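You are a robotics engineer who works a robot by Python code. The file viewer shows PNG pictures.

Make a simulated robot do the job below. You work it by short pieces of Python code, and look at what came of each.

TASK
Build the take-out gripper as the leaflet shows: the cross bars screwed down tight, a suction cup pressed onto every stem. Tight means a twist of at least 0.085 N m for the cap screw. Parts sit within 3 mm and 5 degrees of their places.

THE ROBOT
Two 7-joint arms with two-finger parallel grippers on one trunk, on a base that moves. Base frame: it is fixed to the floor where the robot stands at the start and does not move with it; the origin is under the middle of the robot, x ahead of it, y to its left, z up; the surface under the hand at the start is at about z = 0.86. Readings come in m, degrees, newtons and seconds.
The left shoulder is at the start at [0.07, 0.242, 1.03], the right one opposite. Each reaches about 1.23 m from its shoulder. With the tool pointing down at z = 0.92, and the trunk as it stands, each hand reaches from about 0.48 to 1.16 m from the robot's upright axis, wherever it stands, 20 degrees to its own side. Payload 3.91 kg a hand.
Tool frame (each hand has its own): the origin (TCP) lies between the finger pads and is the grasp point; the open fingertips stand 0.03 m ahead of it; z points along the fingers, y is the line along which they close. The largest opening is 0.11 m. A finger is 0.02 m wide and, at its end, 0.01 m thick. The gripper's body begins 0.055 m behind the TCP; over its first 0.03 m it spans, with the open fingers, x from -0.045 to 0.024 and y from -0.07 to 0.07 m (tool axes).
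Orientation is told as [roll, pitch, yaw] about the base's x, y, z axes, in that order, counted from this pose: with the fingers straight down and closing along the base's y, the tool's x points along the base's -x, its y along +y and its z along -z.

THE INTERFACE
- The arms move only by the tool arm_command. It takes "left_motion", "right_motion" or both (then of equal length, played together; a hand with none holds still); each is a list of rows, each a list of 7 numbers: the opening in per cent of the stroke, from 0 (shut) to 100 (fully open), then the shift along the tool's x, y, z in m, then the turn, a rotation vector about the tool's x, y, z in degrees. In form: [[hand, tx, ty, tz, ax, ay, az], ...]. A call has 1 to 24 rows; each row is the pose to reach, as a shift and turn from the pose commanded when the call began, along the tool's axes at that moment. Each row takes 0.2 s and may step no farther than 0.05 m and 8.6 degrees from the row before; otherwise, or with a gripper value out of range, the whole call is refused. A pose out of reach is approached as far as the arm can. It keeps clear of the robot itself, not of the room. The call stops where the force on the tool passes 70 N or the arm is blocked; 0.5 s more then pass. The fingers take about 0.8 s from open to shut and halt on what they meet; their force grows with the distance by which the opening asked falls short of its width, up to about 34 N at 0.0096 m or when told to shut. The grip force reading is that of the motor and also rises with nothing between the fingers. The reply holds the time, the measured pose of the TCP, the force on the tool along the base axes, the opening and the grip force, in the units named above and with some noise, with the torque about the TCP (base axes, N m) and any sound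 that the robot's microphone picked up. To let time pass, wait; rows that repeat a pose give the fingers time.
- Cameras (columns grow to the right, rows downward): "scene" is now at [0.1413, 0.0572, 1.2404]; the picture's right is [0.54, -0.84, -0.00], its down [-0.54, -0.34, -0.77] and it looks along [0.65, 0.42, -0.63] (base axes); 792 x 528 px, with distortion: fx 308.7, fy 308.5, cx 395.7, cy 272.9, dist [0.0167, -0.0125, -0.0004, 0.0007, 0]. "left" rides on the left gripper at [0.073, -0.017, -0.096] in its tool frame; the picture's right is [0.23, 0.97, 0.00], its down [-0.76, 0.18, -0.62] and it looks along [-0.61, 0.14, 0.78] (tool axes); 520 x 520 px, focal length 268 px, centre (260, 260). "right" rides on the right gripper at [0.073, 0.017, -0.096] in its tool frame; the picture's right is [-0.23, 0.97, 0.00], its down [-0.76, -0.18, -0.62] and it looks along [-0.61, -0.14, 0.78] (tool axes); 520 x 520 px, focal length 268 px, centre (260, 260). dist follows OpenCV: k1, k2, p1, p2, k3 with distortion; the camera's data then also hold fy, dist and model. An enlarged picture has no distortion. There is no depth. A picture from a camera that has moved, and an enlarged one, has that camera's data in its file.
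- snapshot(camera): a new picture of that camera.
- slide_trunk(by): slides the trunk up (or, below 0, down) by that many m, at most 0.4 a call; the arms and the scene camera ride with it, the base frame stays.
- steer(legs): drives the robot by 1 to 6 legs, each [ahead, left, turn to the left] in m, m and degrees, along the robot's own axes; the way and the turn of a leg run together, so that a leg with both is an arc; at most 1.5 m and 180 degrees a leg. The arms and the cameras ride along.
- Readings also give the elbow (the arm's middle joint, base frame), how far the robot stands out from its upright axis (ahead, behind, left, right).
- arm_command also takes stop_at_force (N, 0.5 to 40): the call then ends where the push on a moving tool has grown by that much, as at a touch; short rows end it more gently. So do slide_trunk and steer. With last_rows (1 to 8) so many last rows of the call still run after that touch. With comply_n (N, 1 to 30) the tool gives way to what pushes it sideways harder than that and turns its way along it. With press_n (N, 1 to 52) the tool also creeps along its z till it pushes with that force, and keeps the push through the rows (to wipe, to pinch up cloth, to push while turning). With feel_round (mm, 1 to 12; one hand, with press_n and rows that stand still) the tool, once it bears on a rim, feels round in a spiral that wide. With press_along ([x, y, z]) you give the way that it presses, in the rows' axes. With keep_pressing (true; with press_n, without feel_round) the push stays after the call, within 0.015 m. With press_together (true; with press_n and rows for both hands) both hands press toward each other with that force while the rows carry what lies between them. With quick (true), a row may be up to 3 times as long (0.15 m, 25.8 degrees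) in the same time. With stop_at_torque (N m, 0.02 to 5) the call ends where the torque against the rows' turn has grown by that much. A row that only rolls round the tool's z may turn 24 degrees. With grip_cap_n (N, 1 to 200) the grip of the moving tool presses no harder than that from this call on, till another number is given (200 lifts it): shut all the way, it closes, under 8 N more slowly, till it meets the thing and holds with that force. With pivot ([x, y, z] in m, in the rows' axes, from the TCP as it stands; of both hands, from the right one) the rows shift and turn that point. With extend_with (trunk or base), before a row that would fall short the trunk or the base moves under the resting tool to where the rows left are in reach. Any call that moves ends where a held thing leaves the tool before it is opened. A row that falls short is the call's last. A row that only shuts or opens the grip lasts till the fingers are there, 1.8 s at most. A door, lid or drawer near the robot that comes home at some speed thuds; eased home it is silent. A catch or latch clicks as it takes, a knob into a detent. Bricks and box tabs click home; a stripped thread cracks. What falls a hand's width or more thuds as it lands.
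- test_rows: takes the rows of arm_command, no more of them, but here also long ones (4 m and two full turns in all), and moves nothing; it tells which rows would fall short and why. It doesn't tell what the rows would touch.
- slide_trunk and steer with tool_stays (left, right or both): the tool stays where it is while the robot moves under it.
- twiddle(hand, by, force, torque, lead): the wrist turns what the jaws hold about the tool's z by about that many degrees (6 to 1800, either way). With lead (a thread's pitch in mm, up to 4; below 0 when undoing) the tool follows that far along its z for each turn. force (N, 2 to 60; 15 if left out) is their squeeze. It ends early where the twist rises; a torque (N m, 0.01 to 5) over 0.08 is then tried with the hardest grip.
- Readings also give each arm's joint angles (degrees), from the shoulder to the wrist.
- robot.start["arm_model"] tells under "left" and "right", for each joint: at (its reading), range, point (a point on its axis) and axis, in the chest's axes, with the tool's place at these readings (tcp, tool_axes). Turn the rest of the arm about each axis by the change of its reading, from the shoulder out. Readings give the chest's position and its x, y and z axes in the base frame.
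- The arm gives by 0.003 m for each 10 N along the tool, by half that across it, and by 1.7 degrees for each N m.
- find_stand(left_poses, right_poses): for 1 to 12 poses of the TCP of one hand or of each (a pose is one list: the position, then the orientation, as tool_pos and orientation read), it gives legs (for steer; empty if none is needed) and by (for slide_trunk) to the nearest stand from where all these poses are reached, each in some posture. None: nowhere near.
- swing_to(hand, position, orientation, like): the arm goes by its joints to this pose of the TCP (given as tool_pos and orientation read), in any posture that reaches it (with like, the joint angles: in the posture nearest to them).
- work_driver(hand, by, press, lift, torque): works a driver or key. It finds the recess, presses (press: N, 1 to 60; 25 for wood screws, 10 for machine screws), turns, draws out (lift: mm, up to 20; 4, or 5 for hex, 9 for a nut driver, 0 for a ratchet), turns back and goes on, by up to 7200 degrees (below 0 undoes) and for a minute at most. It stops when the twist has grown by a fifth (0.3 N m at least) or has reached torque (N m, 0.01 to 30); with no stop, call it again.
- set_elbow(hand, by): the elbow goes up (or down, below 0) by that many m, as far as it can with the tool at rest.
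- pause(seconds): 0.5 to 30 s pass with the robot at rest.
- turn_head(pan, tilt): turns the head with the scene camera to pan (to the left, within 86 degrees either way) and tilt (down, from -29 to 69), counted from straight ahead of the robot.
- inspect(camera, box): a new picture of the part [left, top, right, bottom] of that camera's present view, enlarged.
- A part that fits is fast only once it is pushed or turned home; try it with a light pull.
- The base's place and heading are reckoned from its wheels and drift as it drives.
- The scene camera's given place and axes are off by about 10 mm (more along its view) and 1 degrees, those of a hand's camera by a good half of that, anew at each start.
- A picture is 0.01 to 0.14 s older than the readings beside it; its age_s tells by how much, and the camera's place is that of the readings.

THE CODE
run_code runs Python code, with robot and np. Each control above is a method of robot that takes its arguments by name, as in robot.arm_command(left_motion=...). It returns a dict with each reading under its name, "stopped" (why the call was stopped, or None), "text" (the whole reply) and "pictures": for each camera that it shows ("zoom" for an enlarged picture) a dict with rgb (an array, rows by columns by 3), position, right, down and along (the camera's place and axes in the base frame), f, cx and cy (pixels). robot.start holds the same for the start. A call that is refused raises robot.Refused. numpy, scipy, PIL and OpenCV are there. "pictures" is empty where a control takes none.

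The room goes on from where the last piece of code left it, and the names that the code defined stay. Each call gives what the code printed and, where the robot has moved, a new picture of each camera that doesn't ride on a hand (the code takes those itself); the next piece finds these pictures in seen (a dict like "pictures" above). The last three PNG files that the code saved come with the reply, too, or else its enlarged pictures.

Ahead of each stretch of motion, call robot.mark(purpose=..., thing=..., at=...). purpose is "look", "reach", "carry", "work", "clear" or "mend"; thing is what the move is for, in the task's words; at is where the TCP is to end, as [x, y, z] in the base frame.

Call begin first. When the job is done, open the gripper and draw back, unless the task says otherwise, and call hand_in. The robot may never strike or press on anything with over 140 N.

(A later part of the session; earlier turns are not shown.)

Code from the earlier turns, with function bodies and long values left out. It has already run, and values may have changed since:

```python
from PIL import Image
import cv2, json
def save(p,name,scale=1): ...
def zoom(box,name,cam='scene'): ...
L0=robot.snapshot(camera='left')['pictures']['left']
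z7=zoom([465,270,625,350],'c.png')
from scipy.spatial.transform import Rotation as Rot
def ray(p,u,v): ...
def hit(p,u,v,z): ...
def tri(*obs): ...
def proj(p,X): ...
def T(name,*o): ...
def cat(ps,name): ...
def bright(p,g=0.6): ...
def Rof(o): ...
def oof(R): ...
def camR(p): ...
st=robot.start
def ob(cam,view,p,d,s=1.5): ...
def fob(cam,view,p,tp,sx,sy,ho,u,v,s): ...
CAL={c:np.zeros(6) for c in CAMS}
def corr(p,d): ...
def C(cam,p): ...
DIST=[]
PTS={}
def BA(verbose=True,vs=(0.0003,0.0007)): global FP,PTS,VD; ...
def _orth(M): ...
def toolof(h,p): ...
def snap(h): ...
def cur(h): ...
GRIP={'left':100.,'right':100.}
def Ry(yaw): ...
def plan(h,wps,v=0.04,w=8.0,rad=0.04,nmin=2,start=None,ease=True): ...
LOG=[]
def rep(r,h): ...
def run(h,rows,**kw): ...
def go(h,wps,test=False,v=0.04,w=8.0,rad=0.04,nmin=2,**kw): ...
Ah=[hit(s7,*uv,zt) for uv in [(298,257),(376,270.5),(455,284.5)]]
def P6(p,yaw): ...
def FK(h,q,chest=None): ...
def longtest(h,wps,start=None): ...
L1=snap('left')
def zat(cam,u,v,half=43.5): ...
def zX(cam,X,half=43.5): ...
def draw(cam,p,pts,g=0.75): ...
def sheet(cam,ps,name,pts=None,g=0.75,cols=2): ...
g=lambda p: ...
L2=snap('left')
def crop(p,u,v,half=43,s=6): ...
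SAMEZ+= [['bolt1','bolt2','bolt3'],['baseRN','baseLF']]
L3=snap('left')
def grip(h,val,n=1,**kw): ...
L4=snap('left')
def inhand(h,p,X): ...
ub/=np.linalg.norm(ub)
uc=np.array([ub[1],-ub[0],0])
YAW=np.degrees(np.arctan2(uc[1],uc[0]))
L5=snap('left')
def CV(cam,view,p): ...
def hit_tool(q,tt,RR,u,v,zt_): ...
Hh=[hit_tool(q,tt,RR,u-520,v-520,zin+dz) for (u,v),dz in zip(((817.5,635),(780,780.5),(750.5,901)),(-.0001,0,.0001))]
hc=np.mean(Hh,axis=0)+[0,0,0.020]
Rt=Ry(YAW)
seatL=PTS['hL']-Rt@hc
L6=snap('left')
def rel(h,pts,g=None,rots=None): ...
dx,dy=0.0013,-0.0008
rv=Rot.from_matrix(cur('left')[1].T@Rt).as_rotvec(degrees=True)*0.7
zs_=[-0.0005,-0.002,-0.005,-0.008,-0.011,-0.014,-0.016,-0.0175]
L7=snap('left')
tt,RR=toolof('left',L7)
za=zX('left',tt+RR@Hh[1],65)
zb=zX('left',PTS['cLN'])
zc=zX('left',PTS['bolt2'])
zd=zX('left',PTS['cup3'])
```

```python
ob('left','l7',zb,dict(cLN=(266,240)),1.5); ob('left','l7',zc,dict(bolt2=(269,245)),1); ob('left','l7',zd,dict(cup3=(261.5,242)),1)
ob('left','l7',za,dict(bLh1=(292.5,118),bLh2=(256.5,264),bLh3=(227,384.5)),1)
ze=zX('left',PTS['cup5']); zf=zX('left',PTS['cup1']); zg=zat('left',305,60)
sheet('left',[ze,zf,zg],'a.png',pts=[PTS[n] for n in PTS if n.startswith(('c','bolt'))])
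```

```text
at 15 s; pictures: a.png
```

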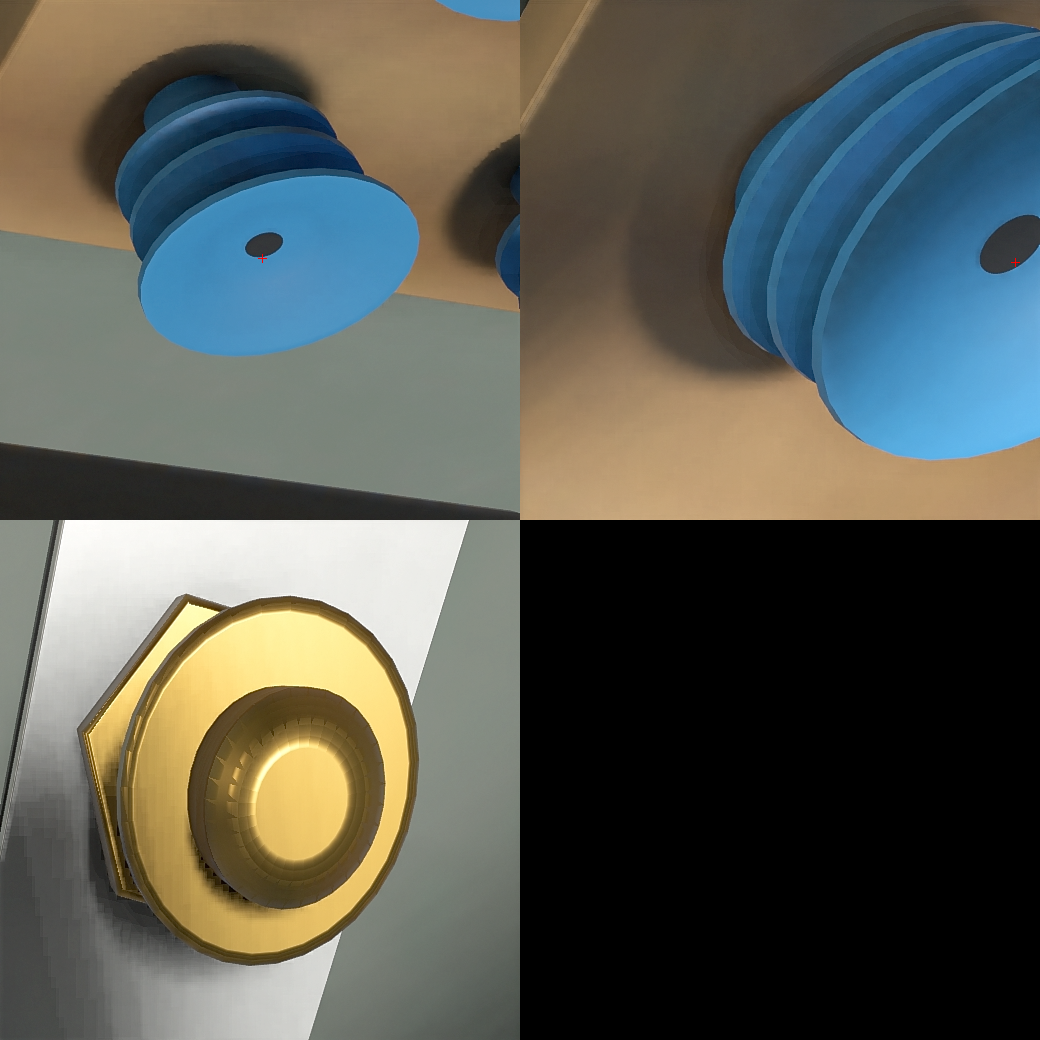

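```python
ob('left','l7',ze,dict(cup5=(264,244.5)),1); ob('left','l7',zf,dict(cup1=(491,244)),1.5); ob('left','l7',zg,dict(bLsN=(302,281)),1.5)
SAMEZ.append(['bLh1','bLh2','bLh3']); DIST+=[('bLh1','bLh3',0.044,0.0001),('bLh2','bLsN',np.hypot(.08,.0343),0.0003)]
PTS['bLh1']=PTS['hL']-.022*uc+[0,0,.02];PTS['bLh2']=PTS['hL']+[0,0,.02];PTS['bLh3']=PTS['hL']+.022*uc+[0,0,.02];PTS['bLsN']=PTS['hL']-.08*uc+[0,0,.0543]
BA(verbose=['h','bL'],vs=(0.001,0.002))
VIEWP={'l0':(L0,st['left_tool_pos'],st['left_orientation'])}
for k,p,i in (('l1',L1,0),('l2',L2,1),('l3',L3,2),('l4',L4,3),('l5',L5,4),('l7',L7,6)): VIEWP[k]=(p,LOG[i][1],LOG[i][2])
def truetool(h,view,p): return toolof(h,corr(p,VD[view]))
for k,(p,tp_,o_) in VIEWP.items():
    t1,R1_=truetool('left',k,p); t0,R0_=toolof('left',p)
    print(k,'fit-cam',((t1-t0)*1000).round(2),(oof(R1_)-oof(R0_)).round(2),' read-cam',((np.array(tp_)-t0)*1000).round(2),(np.array(o_)-oof(R0_)).round(2))
```

```text
cost 27.651963369758995 n 439 fp [0.0097 0.0299 0.0008]
scene [14.6551 14.0189  6.5817] [-1.0188 -0.7552  0.4537] +- [1.7621 1.5378 1.2468] [0.1629 0.1279 0.109 ]
left [ 4.1147 -1.6895 -9.2543] [-0.1356  0.396   0.6824] +- [0.3925 0.7442 1.0906] [0.1511 0.1284 0.1015]
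right [1.9371 1.6136 5.9961] [ 0.0522  0.0074 -0.0279] +- [0.6762 0.8231 1.0546] [0.221  0.2301 0.1151]
finger res [-0.1 -0.1 -0.1  0.3  0.   0.2  0.  -0.4 -0.2 -0.2  0.4 -0.2 -0.1 -0.  -0.   0.4  0.3  0.  -0.5 -0.2 -0.1  0.2 -0.1 -0.   0.2  0.3  0.1  0.1  0.  -0.5]
bLh1 [0.4838 0.5914 0.9487] [1.  0.6 2. ]
bLh2 [0.5055 0.5956 0.9487] [1.1 0.6 1.8]
bLh3 [0.527  0.5997 0.9487] [1.  0.6 1.6]
bLsN [0.4265 0.5812 0.9822] [0.6 0.9 3.8]
hL [0.5045 0.5957 0.9292] [0.6 0.6 1.3]
hM [0.5341 0.4385 0.9292] [0.5 0.5 1.2]
hR [0.5637 0.2813 0.9293] [0.8 0.6 1.3]
l0 fit-cam [ 0.94 -0.04 -0.49] [ 0.   -0.01 -0.01]  read-cam [ 0.68 -0.05  1.05] [-0.03  0.1  -0.05]
l1 fit-cam [-0.69 -0.03  0.05] [-0.02 -0.   -0.02]  read-cam [-0.9   0.79  0.18] [ 0.11 -0.1  -0.02]
l2 fit-cam [-0.03  0.98  0.49] [ 0.05  0.   -0.02]  read-cam [1.66 2.62 0.94] [ 0.03  0.07 -0.05]
l3 fit-cam [ 0.03 -0.18 -0.35] [-0.03 -0.   -0.04]  read-cam [ 1.29  0.12 -0.51] [ 0.12 -0.2   0.02]
l4 fit-cam [ 0.12 -0.18 -0.02] [ 0.   -0.01  0.  ]  read-cam [ 1.4   0.04 -0.55] [ 0.09 -0.15  0.02]
l5 fit-cam [-1.09  0.34 -0.67] [-0.03  0.06  0.06]  read-cam [-1.24  1.97  0.76] [-0.06 -0.08  0.01]
l7 fit-cam [ 0.69 -0.19  0.94] [ 0.07 -0.04 -0.03]  read-cam [1.26 0.77 1.01] [ 0.03 -0.17 -0.12]
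at 15 s; pictures: none, as the robot has not moved
```

```python
robot.mark(purpose='clear',thing='cross bar',at=[0.46,0.86,1.11])
t,R=cur('left')
GRIP['left']=32
rows=[[32,0,0,0,0,0,0]]+plan('left',[(t+[0,0,0.10],R,40),((0.46,0.86,1.11),Ry(YAW),52)],v=0.04,rad=0.05)
r=run('left',rows)
L8=snap('left'); save(L8,'a.png',2)
zs=zoom([215,155,335,225],'b.png')
```

```text
left t 19.6 stop: None | cam-tcp [0.4584 0.86   1.109 ] [-0.27 -0.16 10.8 ] | read [0.4592, 0.8596, 1.1106] [-0.3, -0.3, 10.6] F [0.1, 0.0, -0.1] T [-0.03, -0.01, -0.01] w 0.0563 gf 0.0 J [36.1, 115.2, -28.5, 92.7, 110.8, -98.0, 1.3]
    left joints allow a turn about the tool's z of: [170.0, -190.0]
b.png 6.63 times; it has an f, cx and cy of its own (524, 792, 3)
at 20 s; pictures: scene, a.png, b.png
```

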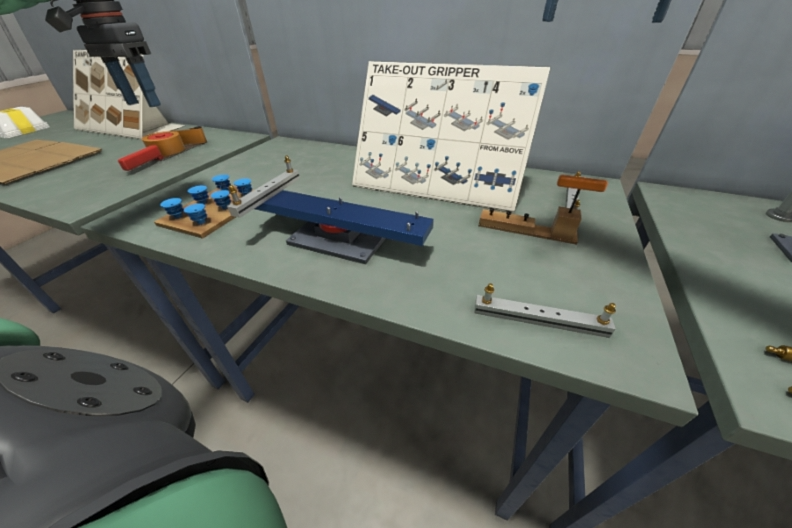

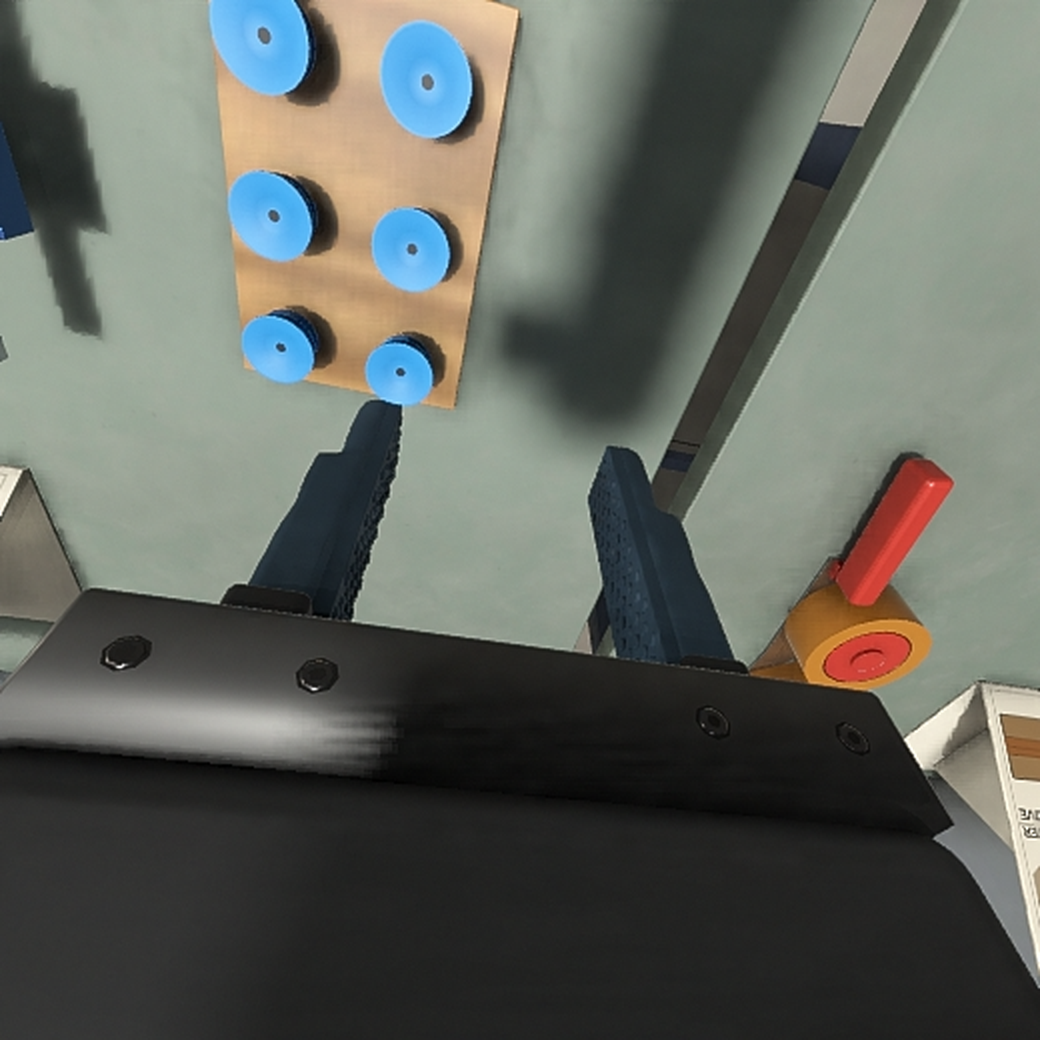

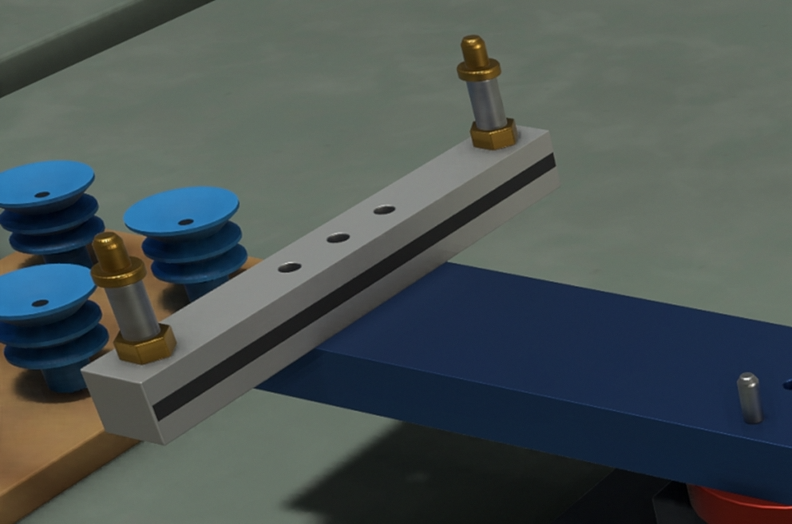

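```python
def darkblob(p,u,v,rad=60,thr=None):
    g=p['rgb'].astype(float); b=g[...,2]
    u0,v0=int(max(u-rad,0)),int(max(v-rad,0)); w=b[v0:int(v+rad),u0:int(u+rad)]
    w=cv2.GaussianBlur(w,(0,0),1); th=(w.min()+np.median(w))/2 if thr is None else thr
    n,lab,stt,cen=cv2.connectedComponentsWithStats((w<th).astype(np.uint8))
    k=min([i for i in range(1,n) if stt[i,4]>40],key=lambda i:np.hypot(cen[i][0]+u0-u,cen[i][1]+v0-v))
    return cen[k][0]+u0,cen[k][1]+v0,stt[k,4]
for i in range(6):
    n='cup%d'%i; zz=zX('left',PTS[n]); u,v=proj(C('left',zz),PTS[n]); b=darkblob(zz,u,v); print(n,(u,v),b); ob('left','l8',zz,{n:b[:2]},1)
ob('scene','s2',zs,dict(bLh1=(289,267),bLh2=(338,237),bLh3=(384.5,209.5),bLsN=(104,236),bLsF=(471,38),cup5=(186,222),cup4=(42,194.5),cup3=(40,302.5),pMN=(747,376)),2)
SAMEZ.append(['bLsN','bLsF']); PTS['bLsF']=PTS['hL']+.08*uc+[0,0,.0543]
BA(verbose=['cup','bL','h'],vs=(0.0008,0.001))
z7b=zoom([465,270,625,350],'c.png'); s7=C('scene',z7b)
Image.fromarray(draw('scene',z7b,Ah)).save('c.png')
for yw in (10.7,55,100):
    longtest('right',[((.56,.3,1.15),Ry(yw)),((.5045,.5957,1.11),Ry(yw)),((.5045,.5957,.98),Ry(yw))])
```

```text
cup0 (np.float64(261.61979126442867), np.float64(246.05103467801587)) (np.float64(267.20363636363635), np.float64(245.73309090909092), np.int32(1375))
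cup1 (np.float64(261.26549579854145), np.float64(103.81046058417655)) (np.float64(269.54834605597966), np.float64(105.7849872773537), np.int32(1572))
cup2 (np.float64(257.8145760475552), np.float64(257.7640096046225)) (np.float64(262.9189842805321), np.float64(254.59371221281742), np.int32(827))
cup3 (np.float64(259.60822283327593), np.float64(263.02384073930205)) (np.float64(268.47058823529414), np.float64(262.85989304812836), np.int32(935))
cup4 (np.float64(259.43395787030386), np.float64(261.5832943784769)) (np.float64(264.8366972477064), np.float64(257.56330275229357), np.int32(545))
cup5 (np.float64(257.26800529325726), np.float64(262.6059728793364)) (np.float64(265.61073825503354), np.float64(261.14261744966444), np.int32(596))
cost 34.31361622367047 n 483 fp [0.0098 0.0299 0.0009]
scene [14.8237 14.1768  6.5372] [-1.0087 -0.7508  0.4296] +- [1.3543 1.3923 1.0624] [0.1291 0.1    0.0846]
left [ 4.3063 -1.7477 -9.6253] [-0.174   0.3402  0.6558] +- [0.2864 0.6854 0.9989] [0.1059 0.0907 0.079 ]
right [1.9539 1.6368 5.7118] [ 0.044   0.0046 -0.0444] +- [0.5708 0.7665 1.0002] [0.1821 0.1915 0.1045]
finger res [-0.  -0.1 -0.   0.3 -0.   0.2 -0.1 -0.4 -0.2 -0.3  0.4 -0.2 -0.1  0.  -0.1  0.5  0.2 -0.2 -0.6 -0.4 -0.3  0.3 -0.1  0.1 -0.   0.2  0.2  0.1  0.1 -0.5]
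bLh1 [0.4832 0.5915 0.9497] [0.5 0.4 1.2]
bLh2 [0.5048 0.5956 0.9497] [0.5 0.4 1.2]
bLh3 [0.5264 0.5998 0.9495] [0.5 0.4 1.2]
bLsF [0.583  0.6103 0.9844] [2.1 2.6 1.4]
bLsN [0.4263 0.5811 0.9844] [0.5 0.5 1.3]
cup0 [0.3954 0.7938 0.9024] [0.6 0.7 1.3]
cup1 [0.4085 0.7251 0.9024] [0.6 0.6 1.2]
cup2 [0.4641 0.8069 0.9024] [0.7 0.6 1.3]
cup3 [0.4772 0.7381 0.9024] [0.6 0.6 1.2]
cup4 [0.533  0.8199 0.9023] [0.7 0.7 1.3]
cup5 [0.5459 0.7512 0.9023] [0.6 0.6 1.2]
hL [0.5043 0.5959 0.9293] [0.5 0.4 1.2]
hM [0.534  0.4385 0.9293] [0.5 0.4 1.1]
hR [0.5636 0.2814 0.9294] [0.7 0.5 1.2]
c.png 5.00 times; it has an f, cx and cy of its own (524, 792, 3)
right right hand would fall short: row 2, 3 (row 2: joint 2 at its end (1 is at the shoulder); short by 0.094 m and 0.0 degrees; no clear posture reaches the last pose from here; it does with the base 0.0 m ahead and 0.1 to the left; it does with the tool turned by [29.0, 6.0, 0.0] degrees about the base axes; with extend_with the robot looks for a place from which the rows are in reach)
right right hand would fall short: row 2, 3 (row 2: joint 2 at its end (1 is at the shoulder); short by 0.093 m and 0.0 degrees; no clear posture reaches the last pose from here; it does with the base 0.0 m ahead and 0.1 to the left; it does with the tool turned by [30.0, 5.0, 0.0] degrees about the base axes; with extend_with the robot looks for a place from which the rows are in reach)
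right right hand would fall short: row 1, 2, 3 (row 1: joint 6, 7 at its end (1 is at the shoulder); short by 0.02 m and 9.0 degrees; no clear posture reaches the last pose from here; it does with the base 0.0 m ahead and 0.1 to the left; it does with the tool turned by [30.0, 5.0, 0.0] degrees about the base axes; with extend_with the robot looks for a place from which the rows are in reach)
at 20 s; pictures: scene, c.png
```

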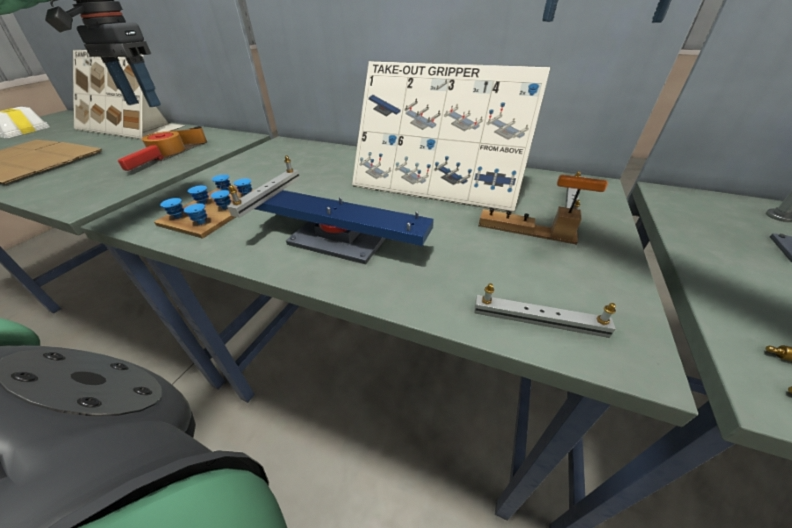

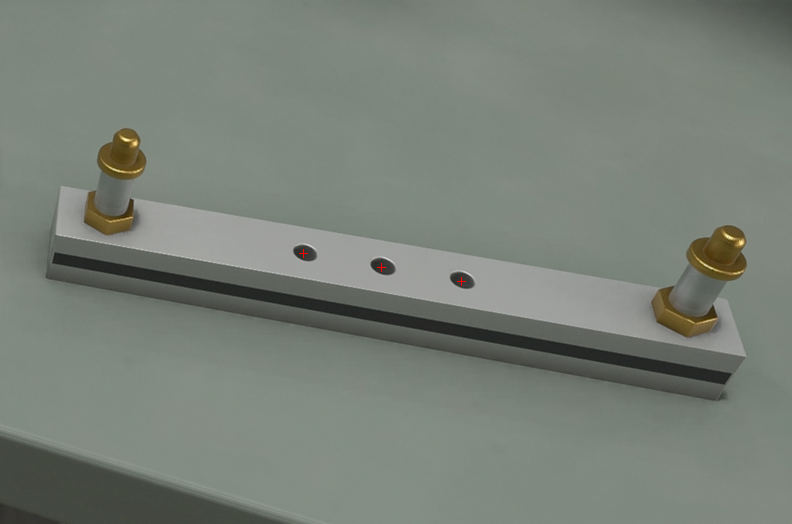

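```python
Ac=Ah[1].copy()
robot.mark(purpose='reach',thing='cross bar at the front right',at=[float(Ac[0]),float(Ac[1]),.895])
r=go('right',[((Ac[0]+.008,Ac[1]+.003,1.04),Ry(-65),52),((Ac[0],Ac[1],.975),Ry(-72.6),42)])
R1=snap('right'); za=zX('right',Ah[1]); zb=zX('right',Ah[1]+(Ah[0]-Ah[1])/.022*.08+[0,0,.034]); zc=zX('right',Ah[1]-(Ah[0]-Ah[1])/.022*.08+[0,0,.034],65)
sheet('right',[R1,za,zb,zc],'a.png',pts=Ah+[PTS['AcFR']])
```

```text
right t 23.4 stop: None | cam-tcp [0.5218 0.0352 0.9767] [  0.54   0.09 -72.7 ] | read [0.5205, 0.0344, 0.9762] [0.5, 0.0, -72.7] F [-0.4, 0.4, 0.0] T [0.02, 0.01, -0.04] w 0.0464 gf 0.2 J [115.6, 28.3, -97.7, 126.1, -69.8, 80.6, -12.6]
    right joints allow a turn about the tool's z of: [230.0, -160.0]
at 23 s; pictures: scene, a.png
```

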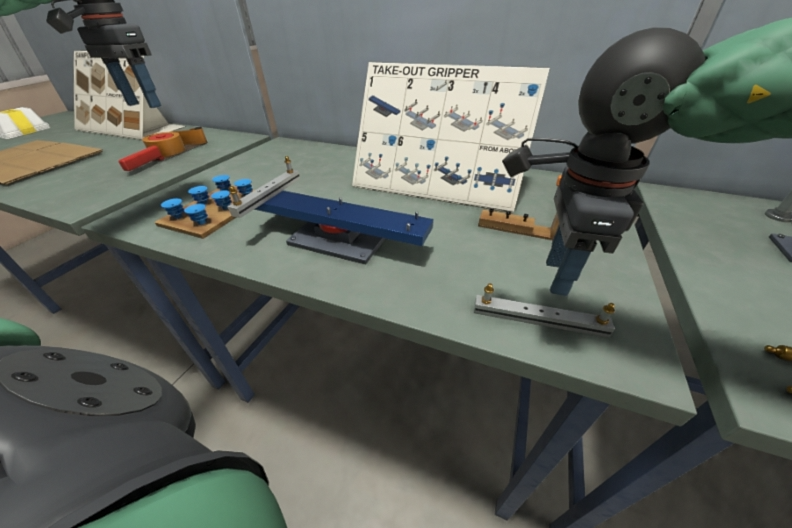

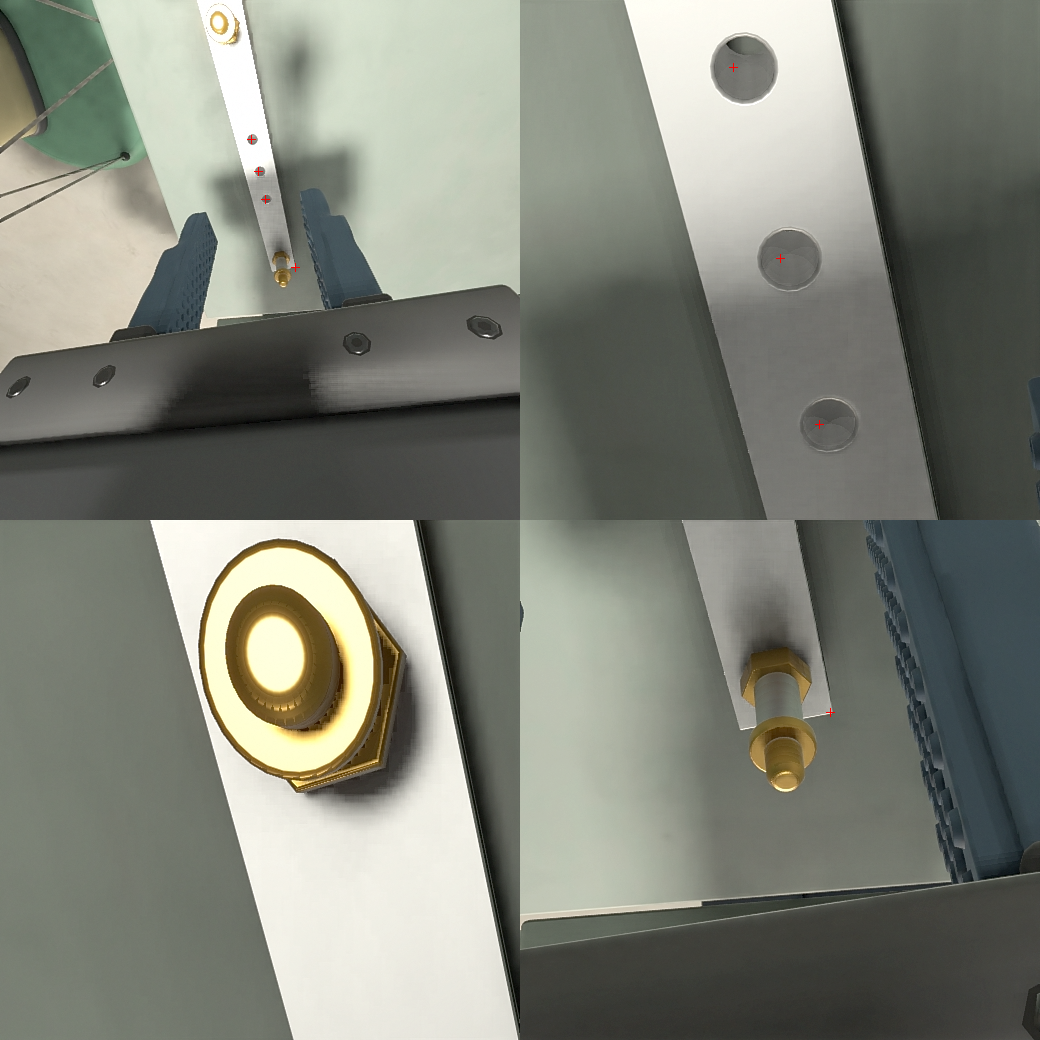

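```python
ob('right','r1',za,dict(Ah1=(224,68),Ah2=(269.5,259),Ah3=(309,425)),1); ob('right','r1',zb,dict(As1=(275,133)),2); ob('right','r1',zc,dict(As2=(266,262),AcFR=(311,193)),1.5)
ob('scene','s0',z7,dict(Ah1=(298,257),Ah2=(376,270.5),Ah3=(455,284.5)),1.5); ob('scene','s0',z7,dict(As1=(120,139),As2=(722,236)),3)
SAMEZ[1]+=['Ah1','Ah2','Ah3']; SAMEZ[-3]
for g_ in SAMEZ:
    if 'Bs1' in g_: g_+=['As1','As2']
DIST+=[('Ah1','Ah3',.044,.0001),('As1','As2',.16,.0003),('hL','hM',.16,.0002),('hM','hR',.16,.0002),('pMN','pMF',.044,.0001),('pLN','pLF',.044,.0001),('pRN','pRF',.044,.0001)]
BA(verbose=['A','h'],vs=(0.0008,0.001))
Ac=PTS['Ah2']; yawA=np.degrees(np.arctan2(*(PTS['As1']-PTS['As2'])[[1,0]]))-180; print(yawA)
robot.mark(purpose='reach',thing='cross bar at the front right',at=[float(Ac[0]),float(Ac[1]),.895])
r=go('right',[((Ac[0],Ac[1],.896),Ry(yawA),34)],v=0.025)
R2=snap('right'); za=zX('right',PTS['Ah2'],65); zb=zX('right',PTS['Ah1']);zc=zX('right',PTS['As1'])
sheet('right',[R2,za,zb,zc],'a.png',pts=[PTS[n] for n in PTS if n.startswith('A')])
```

```text
cost 36.915281004460084 n 523 fp [0.0098 0.0299 0.0009]
scene [14.6921 14.043   6.7081] [-1.0064 -0.7418  0.4308] +- [1.1391 1.2945 0.982 ] [0.1162 0.087  0.0744]
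left [ 4.326  -1.7384 -9.5367] [-0.1721  0.3317  0.6601] +- [0.2745 0.681  0.9875] [0.1015 0.0854 0.0697]
right [1.9523 1.7197 5.9731] [ 0.0934  0.0063 -0.0517] +- [0.5374 0.7401 0.9738] [0.1594 0.1803 0.0966]
finger res [ 0.1 -0.1  0.1  0.2 -0.1  0.2 -0.1 -0.4 -0.3 -0.3  0.3 -0.2  0.   0.   0.1  0.5  0.2 -0.2 -0.6 -0.4 -0.1  0.3 -0.   0.2  0.1  0.2  0.1  0.1  0.  -0.6]
AcFR [ 0.563  -0.0515  0.8794] [0.8 0.7 1.2]
Ah1 [0.5178 0.0564 0.8792] [0.6 0.6 1.2]
Ah2 [0.5245 0.0354 0.8793] [0.7 0.6 1.2]
Ah3 [0.531  0.0144 0.8794] [0.7 0.6 1.2]
As1 [0.5003 0.1117 0.9141] [0.6 0.6 1.2]
As2 [ 0.5484 -0.0409  0.9143] [0.7 0.6 1.2]
hL [0.5043 0.5958 0.9295] [0.5 0.4 1.2]
hM [0.534  0.4386 0.9294] [0.4 0.4 1.1]
hR [0.5637 0.2814 0.9295] [0.6 0.4 1.2]
-72.4914607267303
right t 25.1 stop: None | cam-tcp [0.5244 0.0361 0.8955] [ -0.2   -0.23 -72.65] | read [0.5235, 0.0361, 0.8959] [-0.3, -0.3, -72.7] F [-0.9, 0.7, 0.5] T [0.04, -0.02, 0.0] w 0.038 gf 0.1 J [111.0, 26.9, -103.0, 127.4, -77.0, 76.6, -10.6]
    right joints allow a turn about the tool's z of: [230.0, -160.0]
at 25 s; pictures: scene, a.png
```

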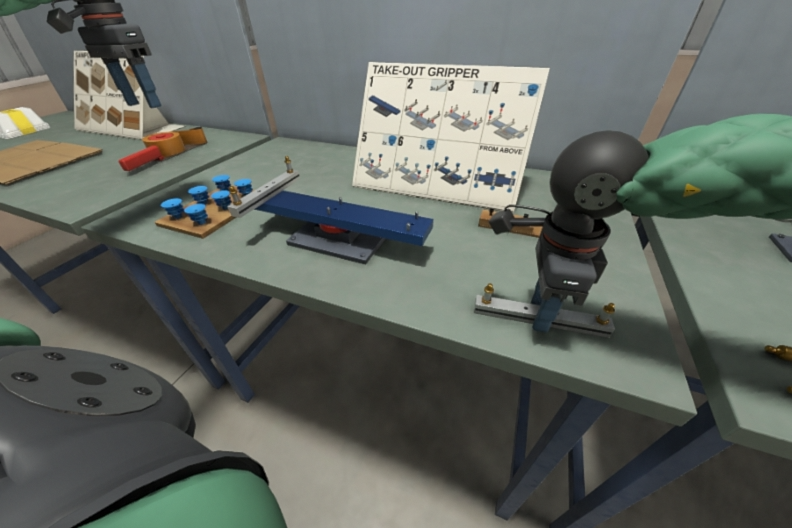

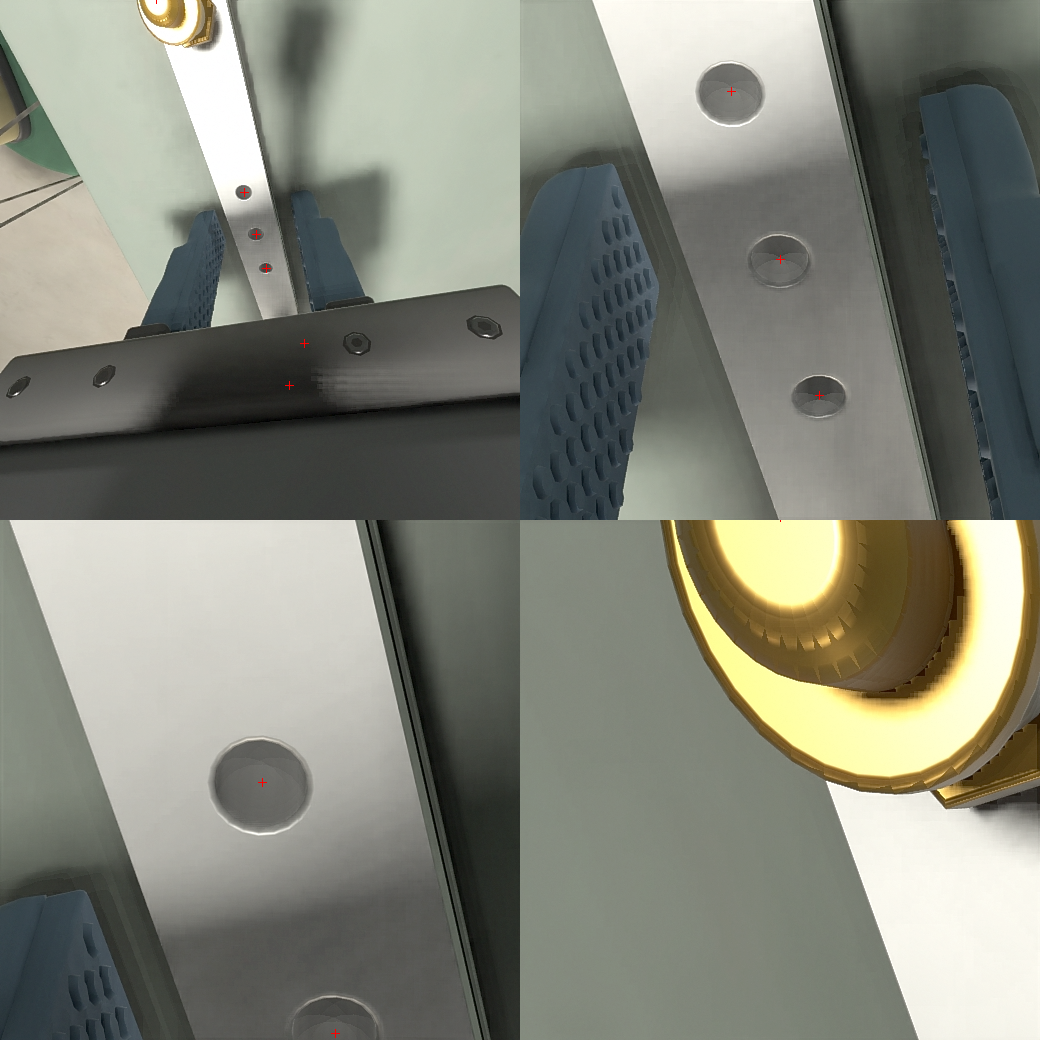

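```python
ob('right','r2',za,dict(Ah1=(210,93.5),Ah2=(259.5,261),Ah3=(299,396.5)),1)
tp=toolof('right',R2); fob('right','r2',za,tp,1,-1,.019,92,163,3); fob('right','r2',za,tp,-1,-1,.019,139,288,3); fob('right','r2',za,tp,1,1,.019,399,96,3)
r=grip('right',0)
R3=snap('right'); z3g=zX('right',PTS['Ah2'],65)
t,R=cur('right')
pre=PTS['hM']-0.045*ub+np.array([0,0,0.036+0.04])
robot.mark(purpose='carry',thing='cross bar',at=[float(x) for x in PTS['hM']+[0,0,.036]])
if 0.018<r['right_width']<0.024:
    r=go('right',[(t+[0,0,0.135],R,0),(pre,Ry(YAW),0)],v=0.038,rad=0.06)
R4=snap('right'); za=zX('right',PTS['pMN']); zb=zX('right',PTS['pMF']); tt,RR=toolof('right',R4); zc=zX('right',tt+RR@[0,0,.016],65)
sheet('right',[R4,za,zb,zc],'a.png',pts=[PTS[n] for n in PTS if n.startswith(('p','c','bolt','h','bL'))])
sheet('right',[z3g,zc],'b.png',pts=[])
```

```text
right t 25.8 stop: None | cam-tcp [0.5245 0.0359 0.8954] [ -0.32  -0.11 -72.69] | read [0.5235, 0.0357, 0.8961] [-0.3, -0.2, -72.8] F [0.6, 0.4, 0.2] T [-0.14, -0.1, 0.03] w 0.0214 gf 33.6 J [110.9, 27.1, -102.9, 127.3, -76.8, 76.6, -10.7]
    right joints allow a turn about the tool's z of: [230.0, -160.0]
right t 29.3 stop: None | cam-tcp [0.5411 0.3941 1.0034] [-0.06 -0.09 10.9 ] | read [0.5392, 0.3933, 1.004] [0.0, -0.3, 10.8] F [-1.2, -0.5, -1.6] T [-0.04, -0.01, 0.01] w 0.0213 gf 34.0 J [107.4, -9.8, -87.2, 88.4, -73.5, 89.9, -92.1]
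    right joints allow a turn about the tool's z of: [240.0, -80.0]
at 29 s; pictures: scene, a.png, b.png
```

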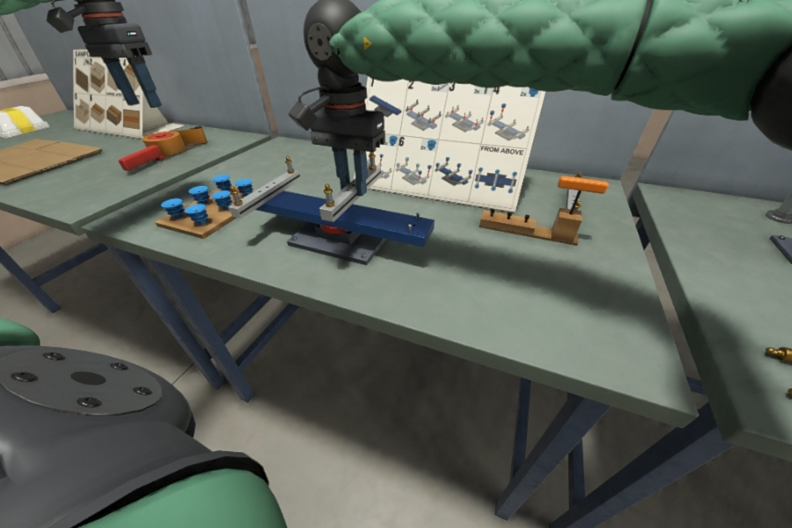

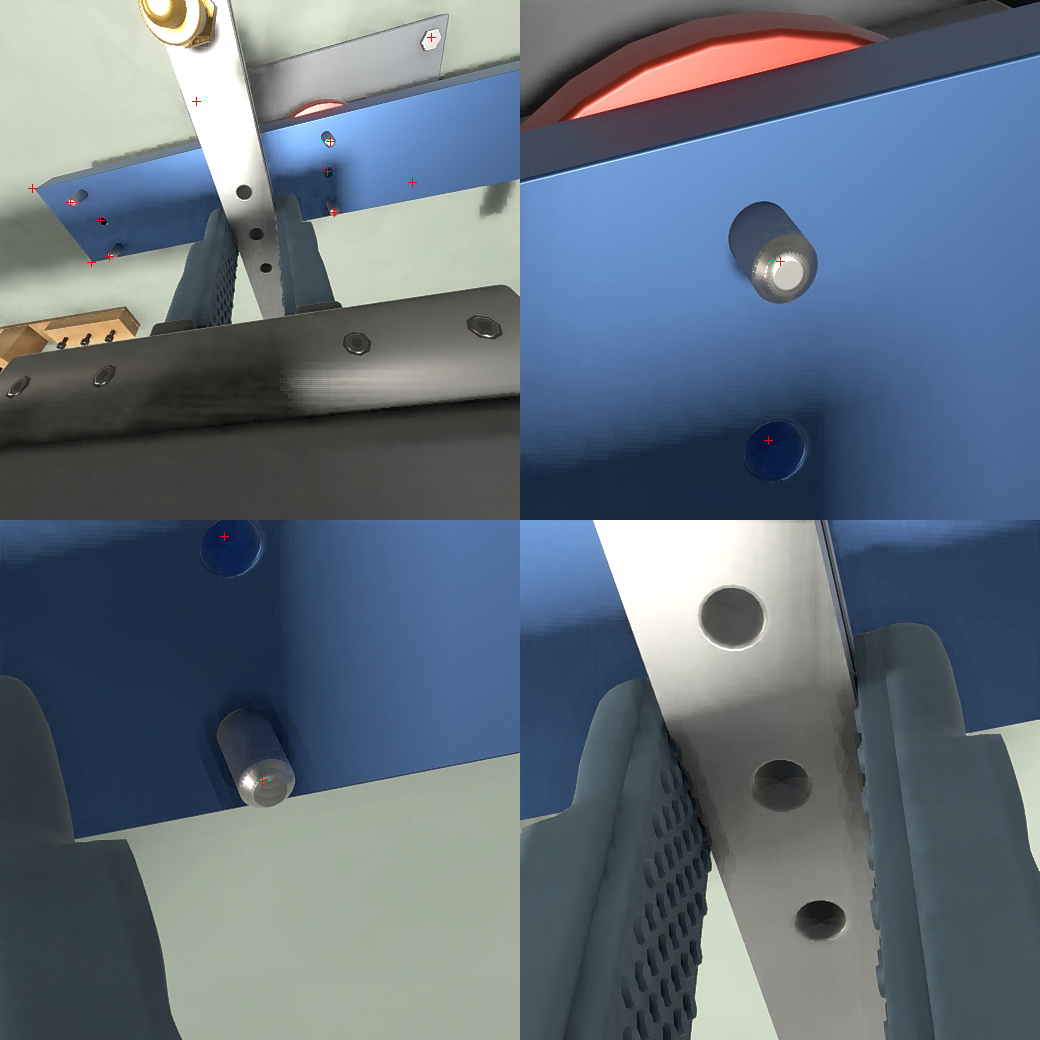

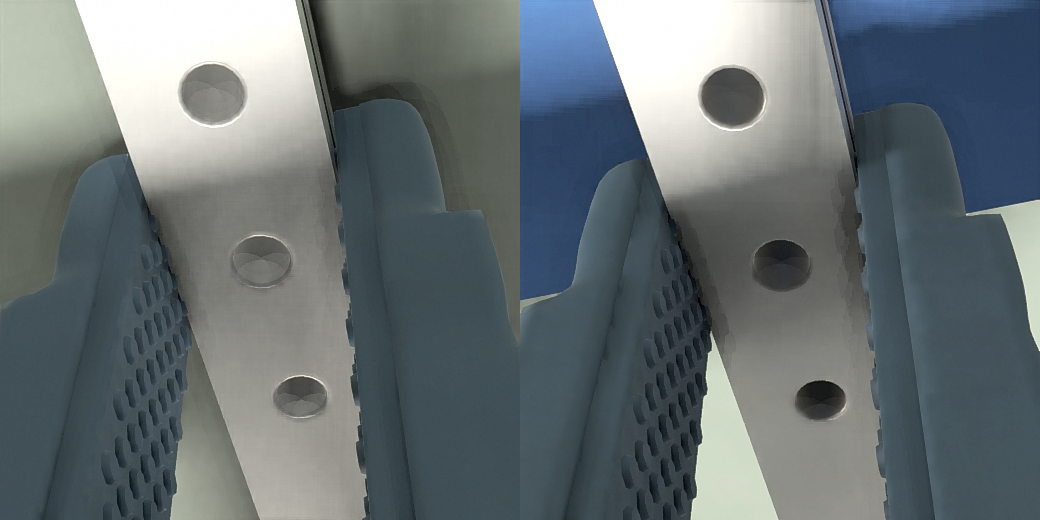

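```python
ob('right','r4',za,dict(pMN=(268,274),hM=(255,451)),1); ob('right','r4',zb,dict(pMF=(269.5,273)),1)
zd=zat('right',75,205); ze=zat('right',110,245); zf=zX('right',PTS['bolt2']); zg=zat('right',88,330)
sheet('right',[zd,ze,zf,zg],'a.png',pts=[PTS[n] for n in PTS if n.startswith(('p','c','bolt','h','s','k'))])
```

```text
at 29 s; pictures: a.png
```

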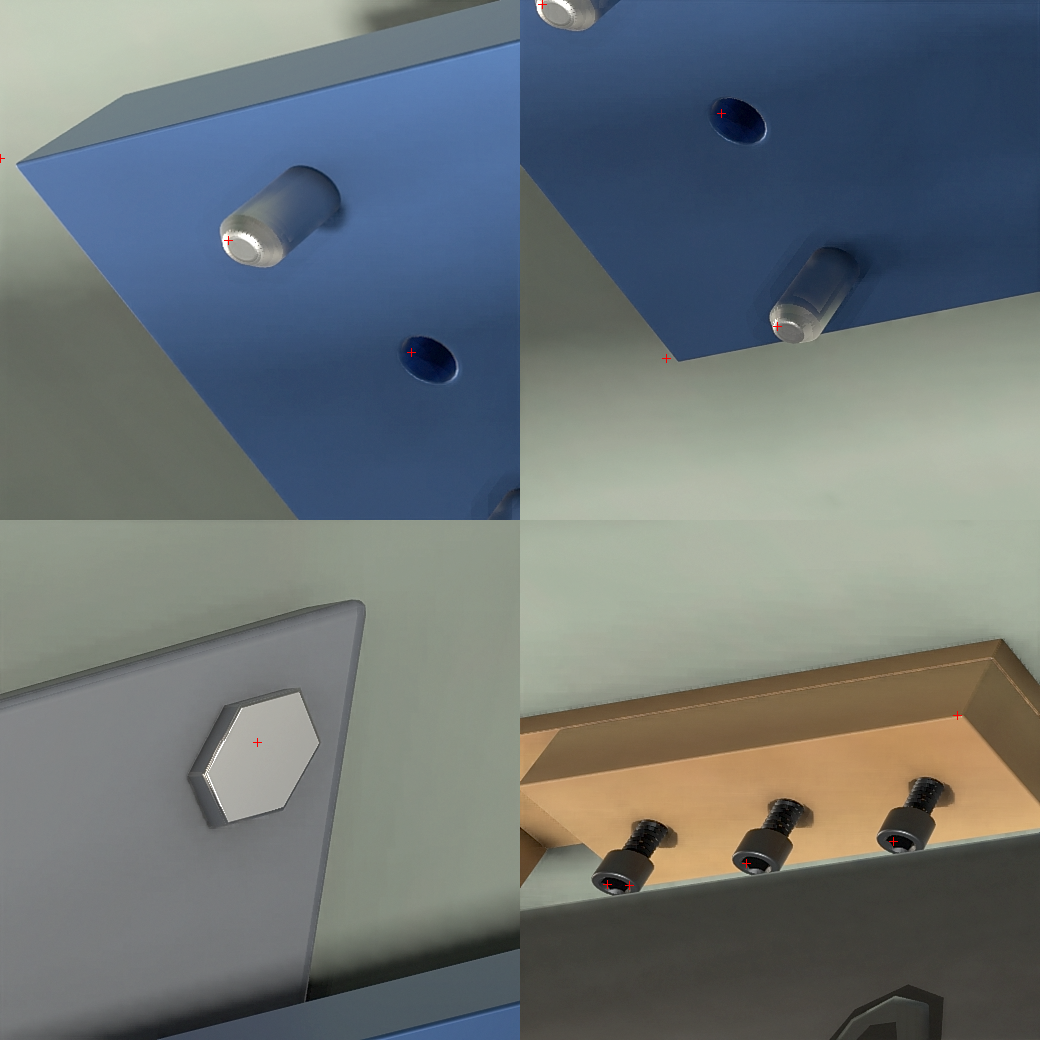

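```python
ob('right','r4',zd,dict(pRN=(244,249),hR=(429,360),cRN=(17,163)),1.2); ob('right','r4',ze,dict(pRF=(270,332),cRF=(158,361)),1.2)
ob('right','r4',zf,dict(bolt2=(261.5,236)),1.2); ob('right','r4',zg,dict(s1=(380,322),s2=(235,343),s3=(94,364),kNL=(443,196)),2)
BA(verbose=['p','h','s'],vs=(0.0008,0.001)); print(VD['r4']*1000)
def holes_in_hand(h,p,uvs,L=0.044):
    q=C(h,p); tt,RR=toolof(h,p); zz=0.016
    for k in range(20):
        H=[hit_tool(q,tt,RR,u,v,zz) for u,v in uvs]; o=RR.T@(q['position']-tt)
        zz=o[2]+(zz-o[2])*L/np.linalg.norm(H[0]-H[2])
    return np.array(H)
Hr=holes_in_hand('right',zc,[(212.5,97.5),(261,265),(300.5,400)]); print(Hr*1000)
print('by table height',[1000*inhand('right',z3g,hit(corr(z3g,CAL['right']+VD['r2']),u,v,PTS['Ah2'][2])) for u,v in [(212,93.5),(261,261.5),(300,397)]])
tt,RR=truetool('right','r4',R4); print(tt,oof(RR)); print('pins in tool',[1000*RR.T@(PTS[n]-tt) for n in('pMN','hM','pMF')])
```

```text
cost 42.273161709832145 n 573 fp [0.0098 0.0299 0.0008]
scene [14.482  13.9804  6.7074] [-1.0116 -0.7238  0.4425] +- [1.0522 1.238  0.9451] [0.1079 0.0817 0.0685]
left [ 4.4126 -1.7409 -9.3389] [-0.1681  0.3038  0.6584] +- [0.263  0.6747 0.9453] [0.0956 0.0804 0.0638]
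right [2.1759 1.6614 6.0231] [ 0.0859 -0.0745 -0.0968] +- [0.3328 0.6739 0.9306] [0.1068 0.114  0.0708]
finger res [-0.  -0.2 -0.   0.3 -0.1  0.1 -0.1 -0.4 -0.1 -0.4  0.5 -0.2 -0.1  0.2  0.   0.8  0.1 -0.2 -0.7 -0.4 -0.1  0.3 -0.1  0.2  0.1  0.2  0.  -0.  -0.1 -0.6 -0.3
 -0.1 -0.3 -0.4  0.5  0.2]
hL [0.5046 0.596  0.9293] [0.4 0.4 1.1]
hM [0.5342 0.4387 0.9293] [0.4 0.3 1.1]
hR [0.5642 0.2816 0.9291] [0.4 0.3 1.1]
pLF [0.526  0.5995 0.9435] [0.4 0.4 1.1]
pLN [0.4827 0.5915 0.9432] [0.4 0.4 1.2]
pMF [0.5558 0.4426 0.9432] [0.4 0.3 1.1]
pMN [0.5126 0.4345 0.9434] [0.4 0.3 1.1]
pRF [0.5857 0.2859 0.9432] [0.4 0.4 1.1]
pRN [0.5424 0.2779 0.9434] [0.4 0.4 1.1]
s1 [0.7531 0.1954 0.8959] [0.6 0.6 1.2]
s2 [0.7596 0.1608 0.896 ] [0.7 0.6 1.2]
s3 [0.766  0.1266 0.8961] [0.7 0.6 1.2]
[-0.7766 -0.66   -0.6769  0.1732 -0.288  -0.3597]
[[ 21.0832  -0.1128  16.4111]
 [ -1.002   -0.0667  16.4111]
 [-22.9166   0.0322  16.4111]]
by table height [array([21.3664, -0.0744, 16.1659]), array([-0.7584, -0.0012, 16.2068]), array([-22.7335,   0.0041,  16.2477])]
[0.5401 0.3934 1.0035] [-0.0863 -0.0787 10.9023]
pins in tool [array([19.2942, 45.6442, 60.0304]), array([-2.728 , 45.7128, 74.1266]), array([-24.7012,  45.4952,  60.2933])]
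at 29 s; pictures: none, as the robot has not moved
```

```python
hcR=np.array([-0.0009,-0.00005,0.0163+0.020]); Rt=Ry(YAW)
bias=tt-toolof('right',R4)[0]
seatM=PTS['hM']-Rt@hcR
r=go('right',[(seatM-bias+[0,0,0.03]-0.004*ub,Rt,0),(seatM-bias+[0,0,0.018],Rt,0)],v=0.015,rad=0.01)
R5=snap('right'); tt,RR=cur('right'); print('err',(tt+bias+RR@hcR-PTS['hM'])*1000)
zb=zX('right',PTS['bolt1']); zc=zX('right',PTS['bolt2']); zd=zX('right',PTS['pRF'])
sheet('right',[R5,zb,zc,zd],'a.png',pts=[PTS[n] for n in PTS if n.startswith(('p','c','bolt','h','bL'))])
```

```text
right t 31.5 stop: None | cam-tcp [0.5363 0.4387 0.9853] [-0.1   0.04 10.85] | read [0.535, 0.4383, 0.9857] [0.0, -0.2, 10.8] F [0.7, -0.3, -2.5] T [0.01, 0.0, -0.03] w 0.0213 gf 34.2 J [106.6, -14.7, -88.4, 83.2, -74.2, 89.0, -92.8]
    right joints allow a turn about the tool's z of: [210.0, -80.0]
err [ 1.9087 -0.7301 19.7277]
at 32 s; pictures: scene, a.png
```

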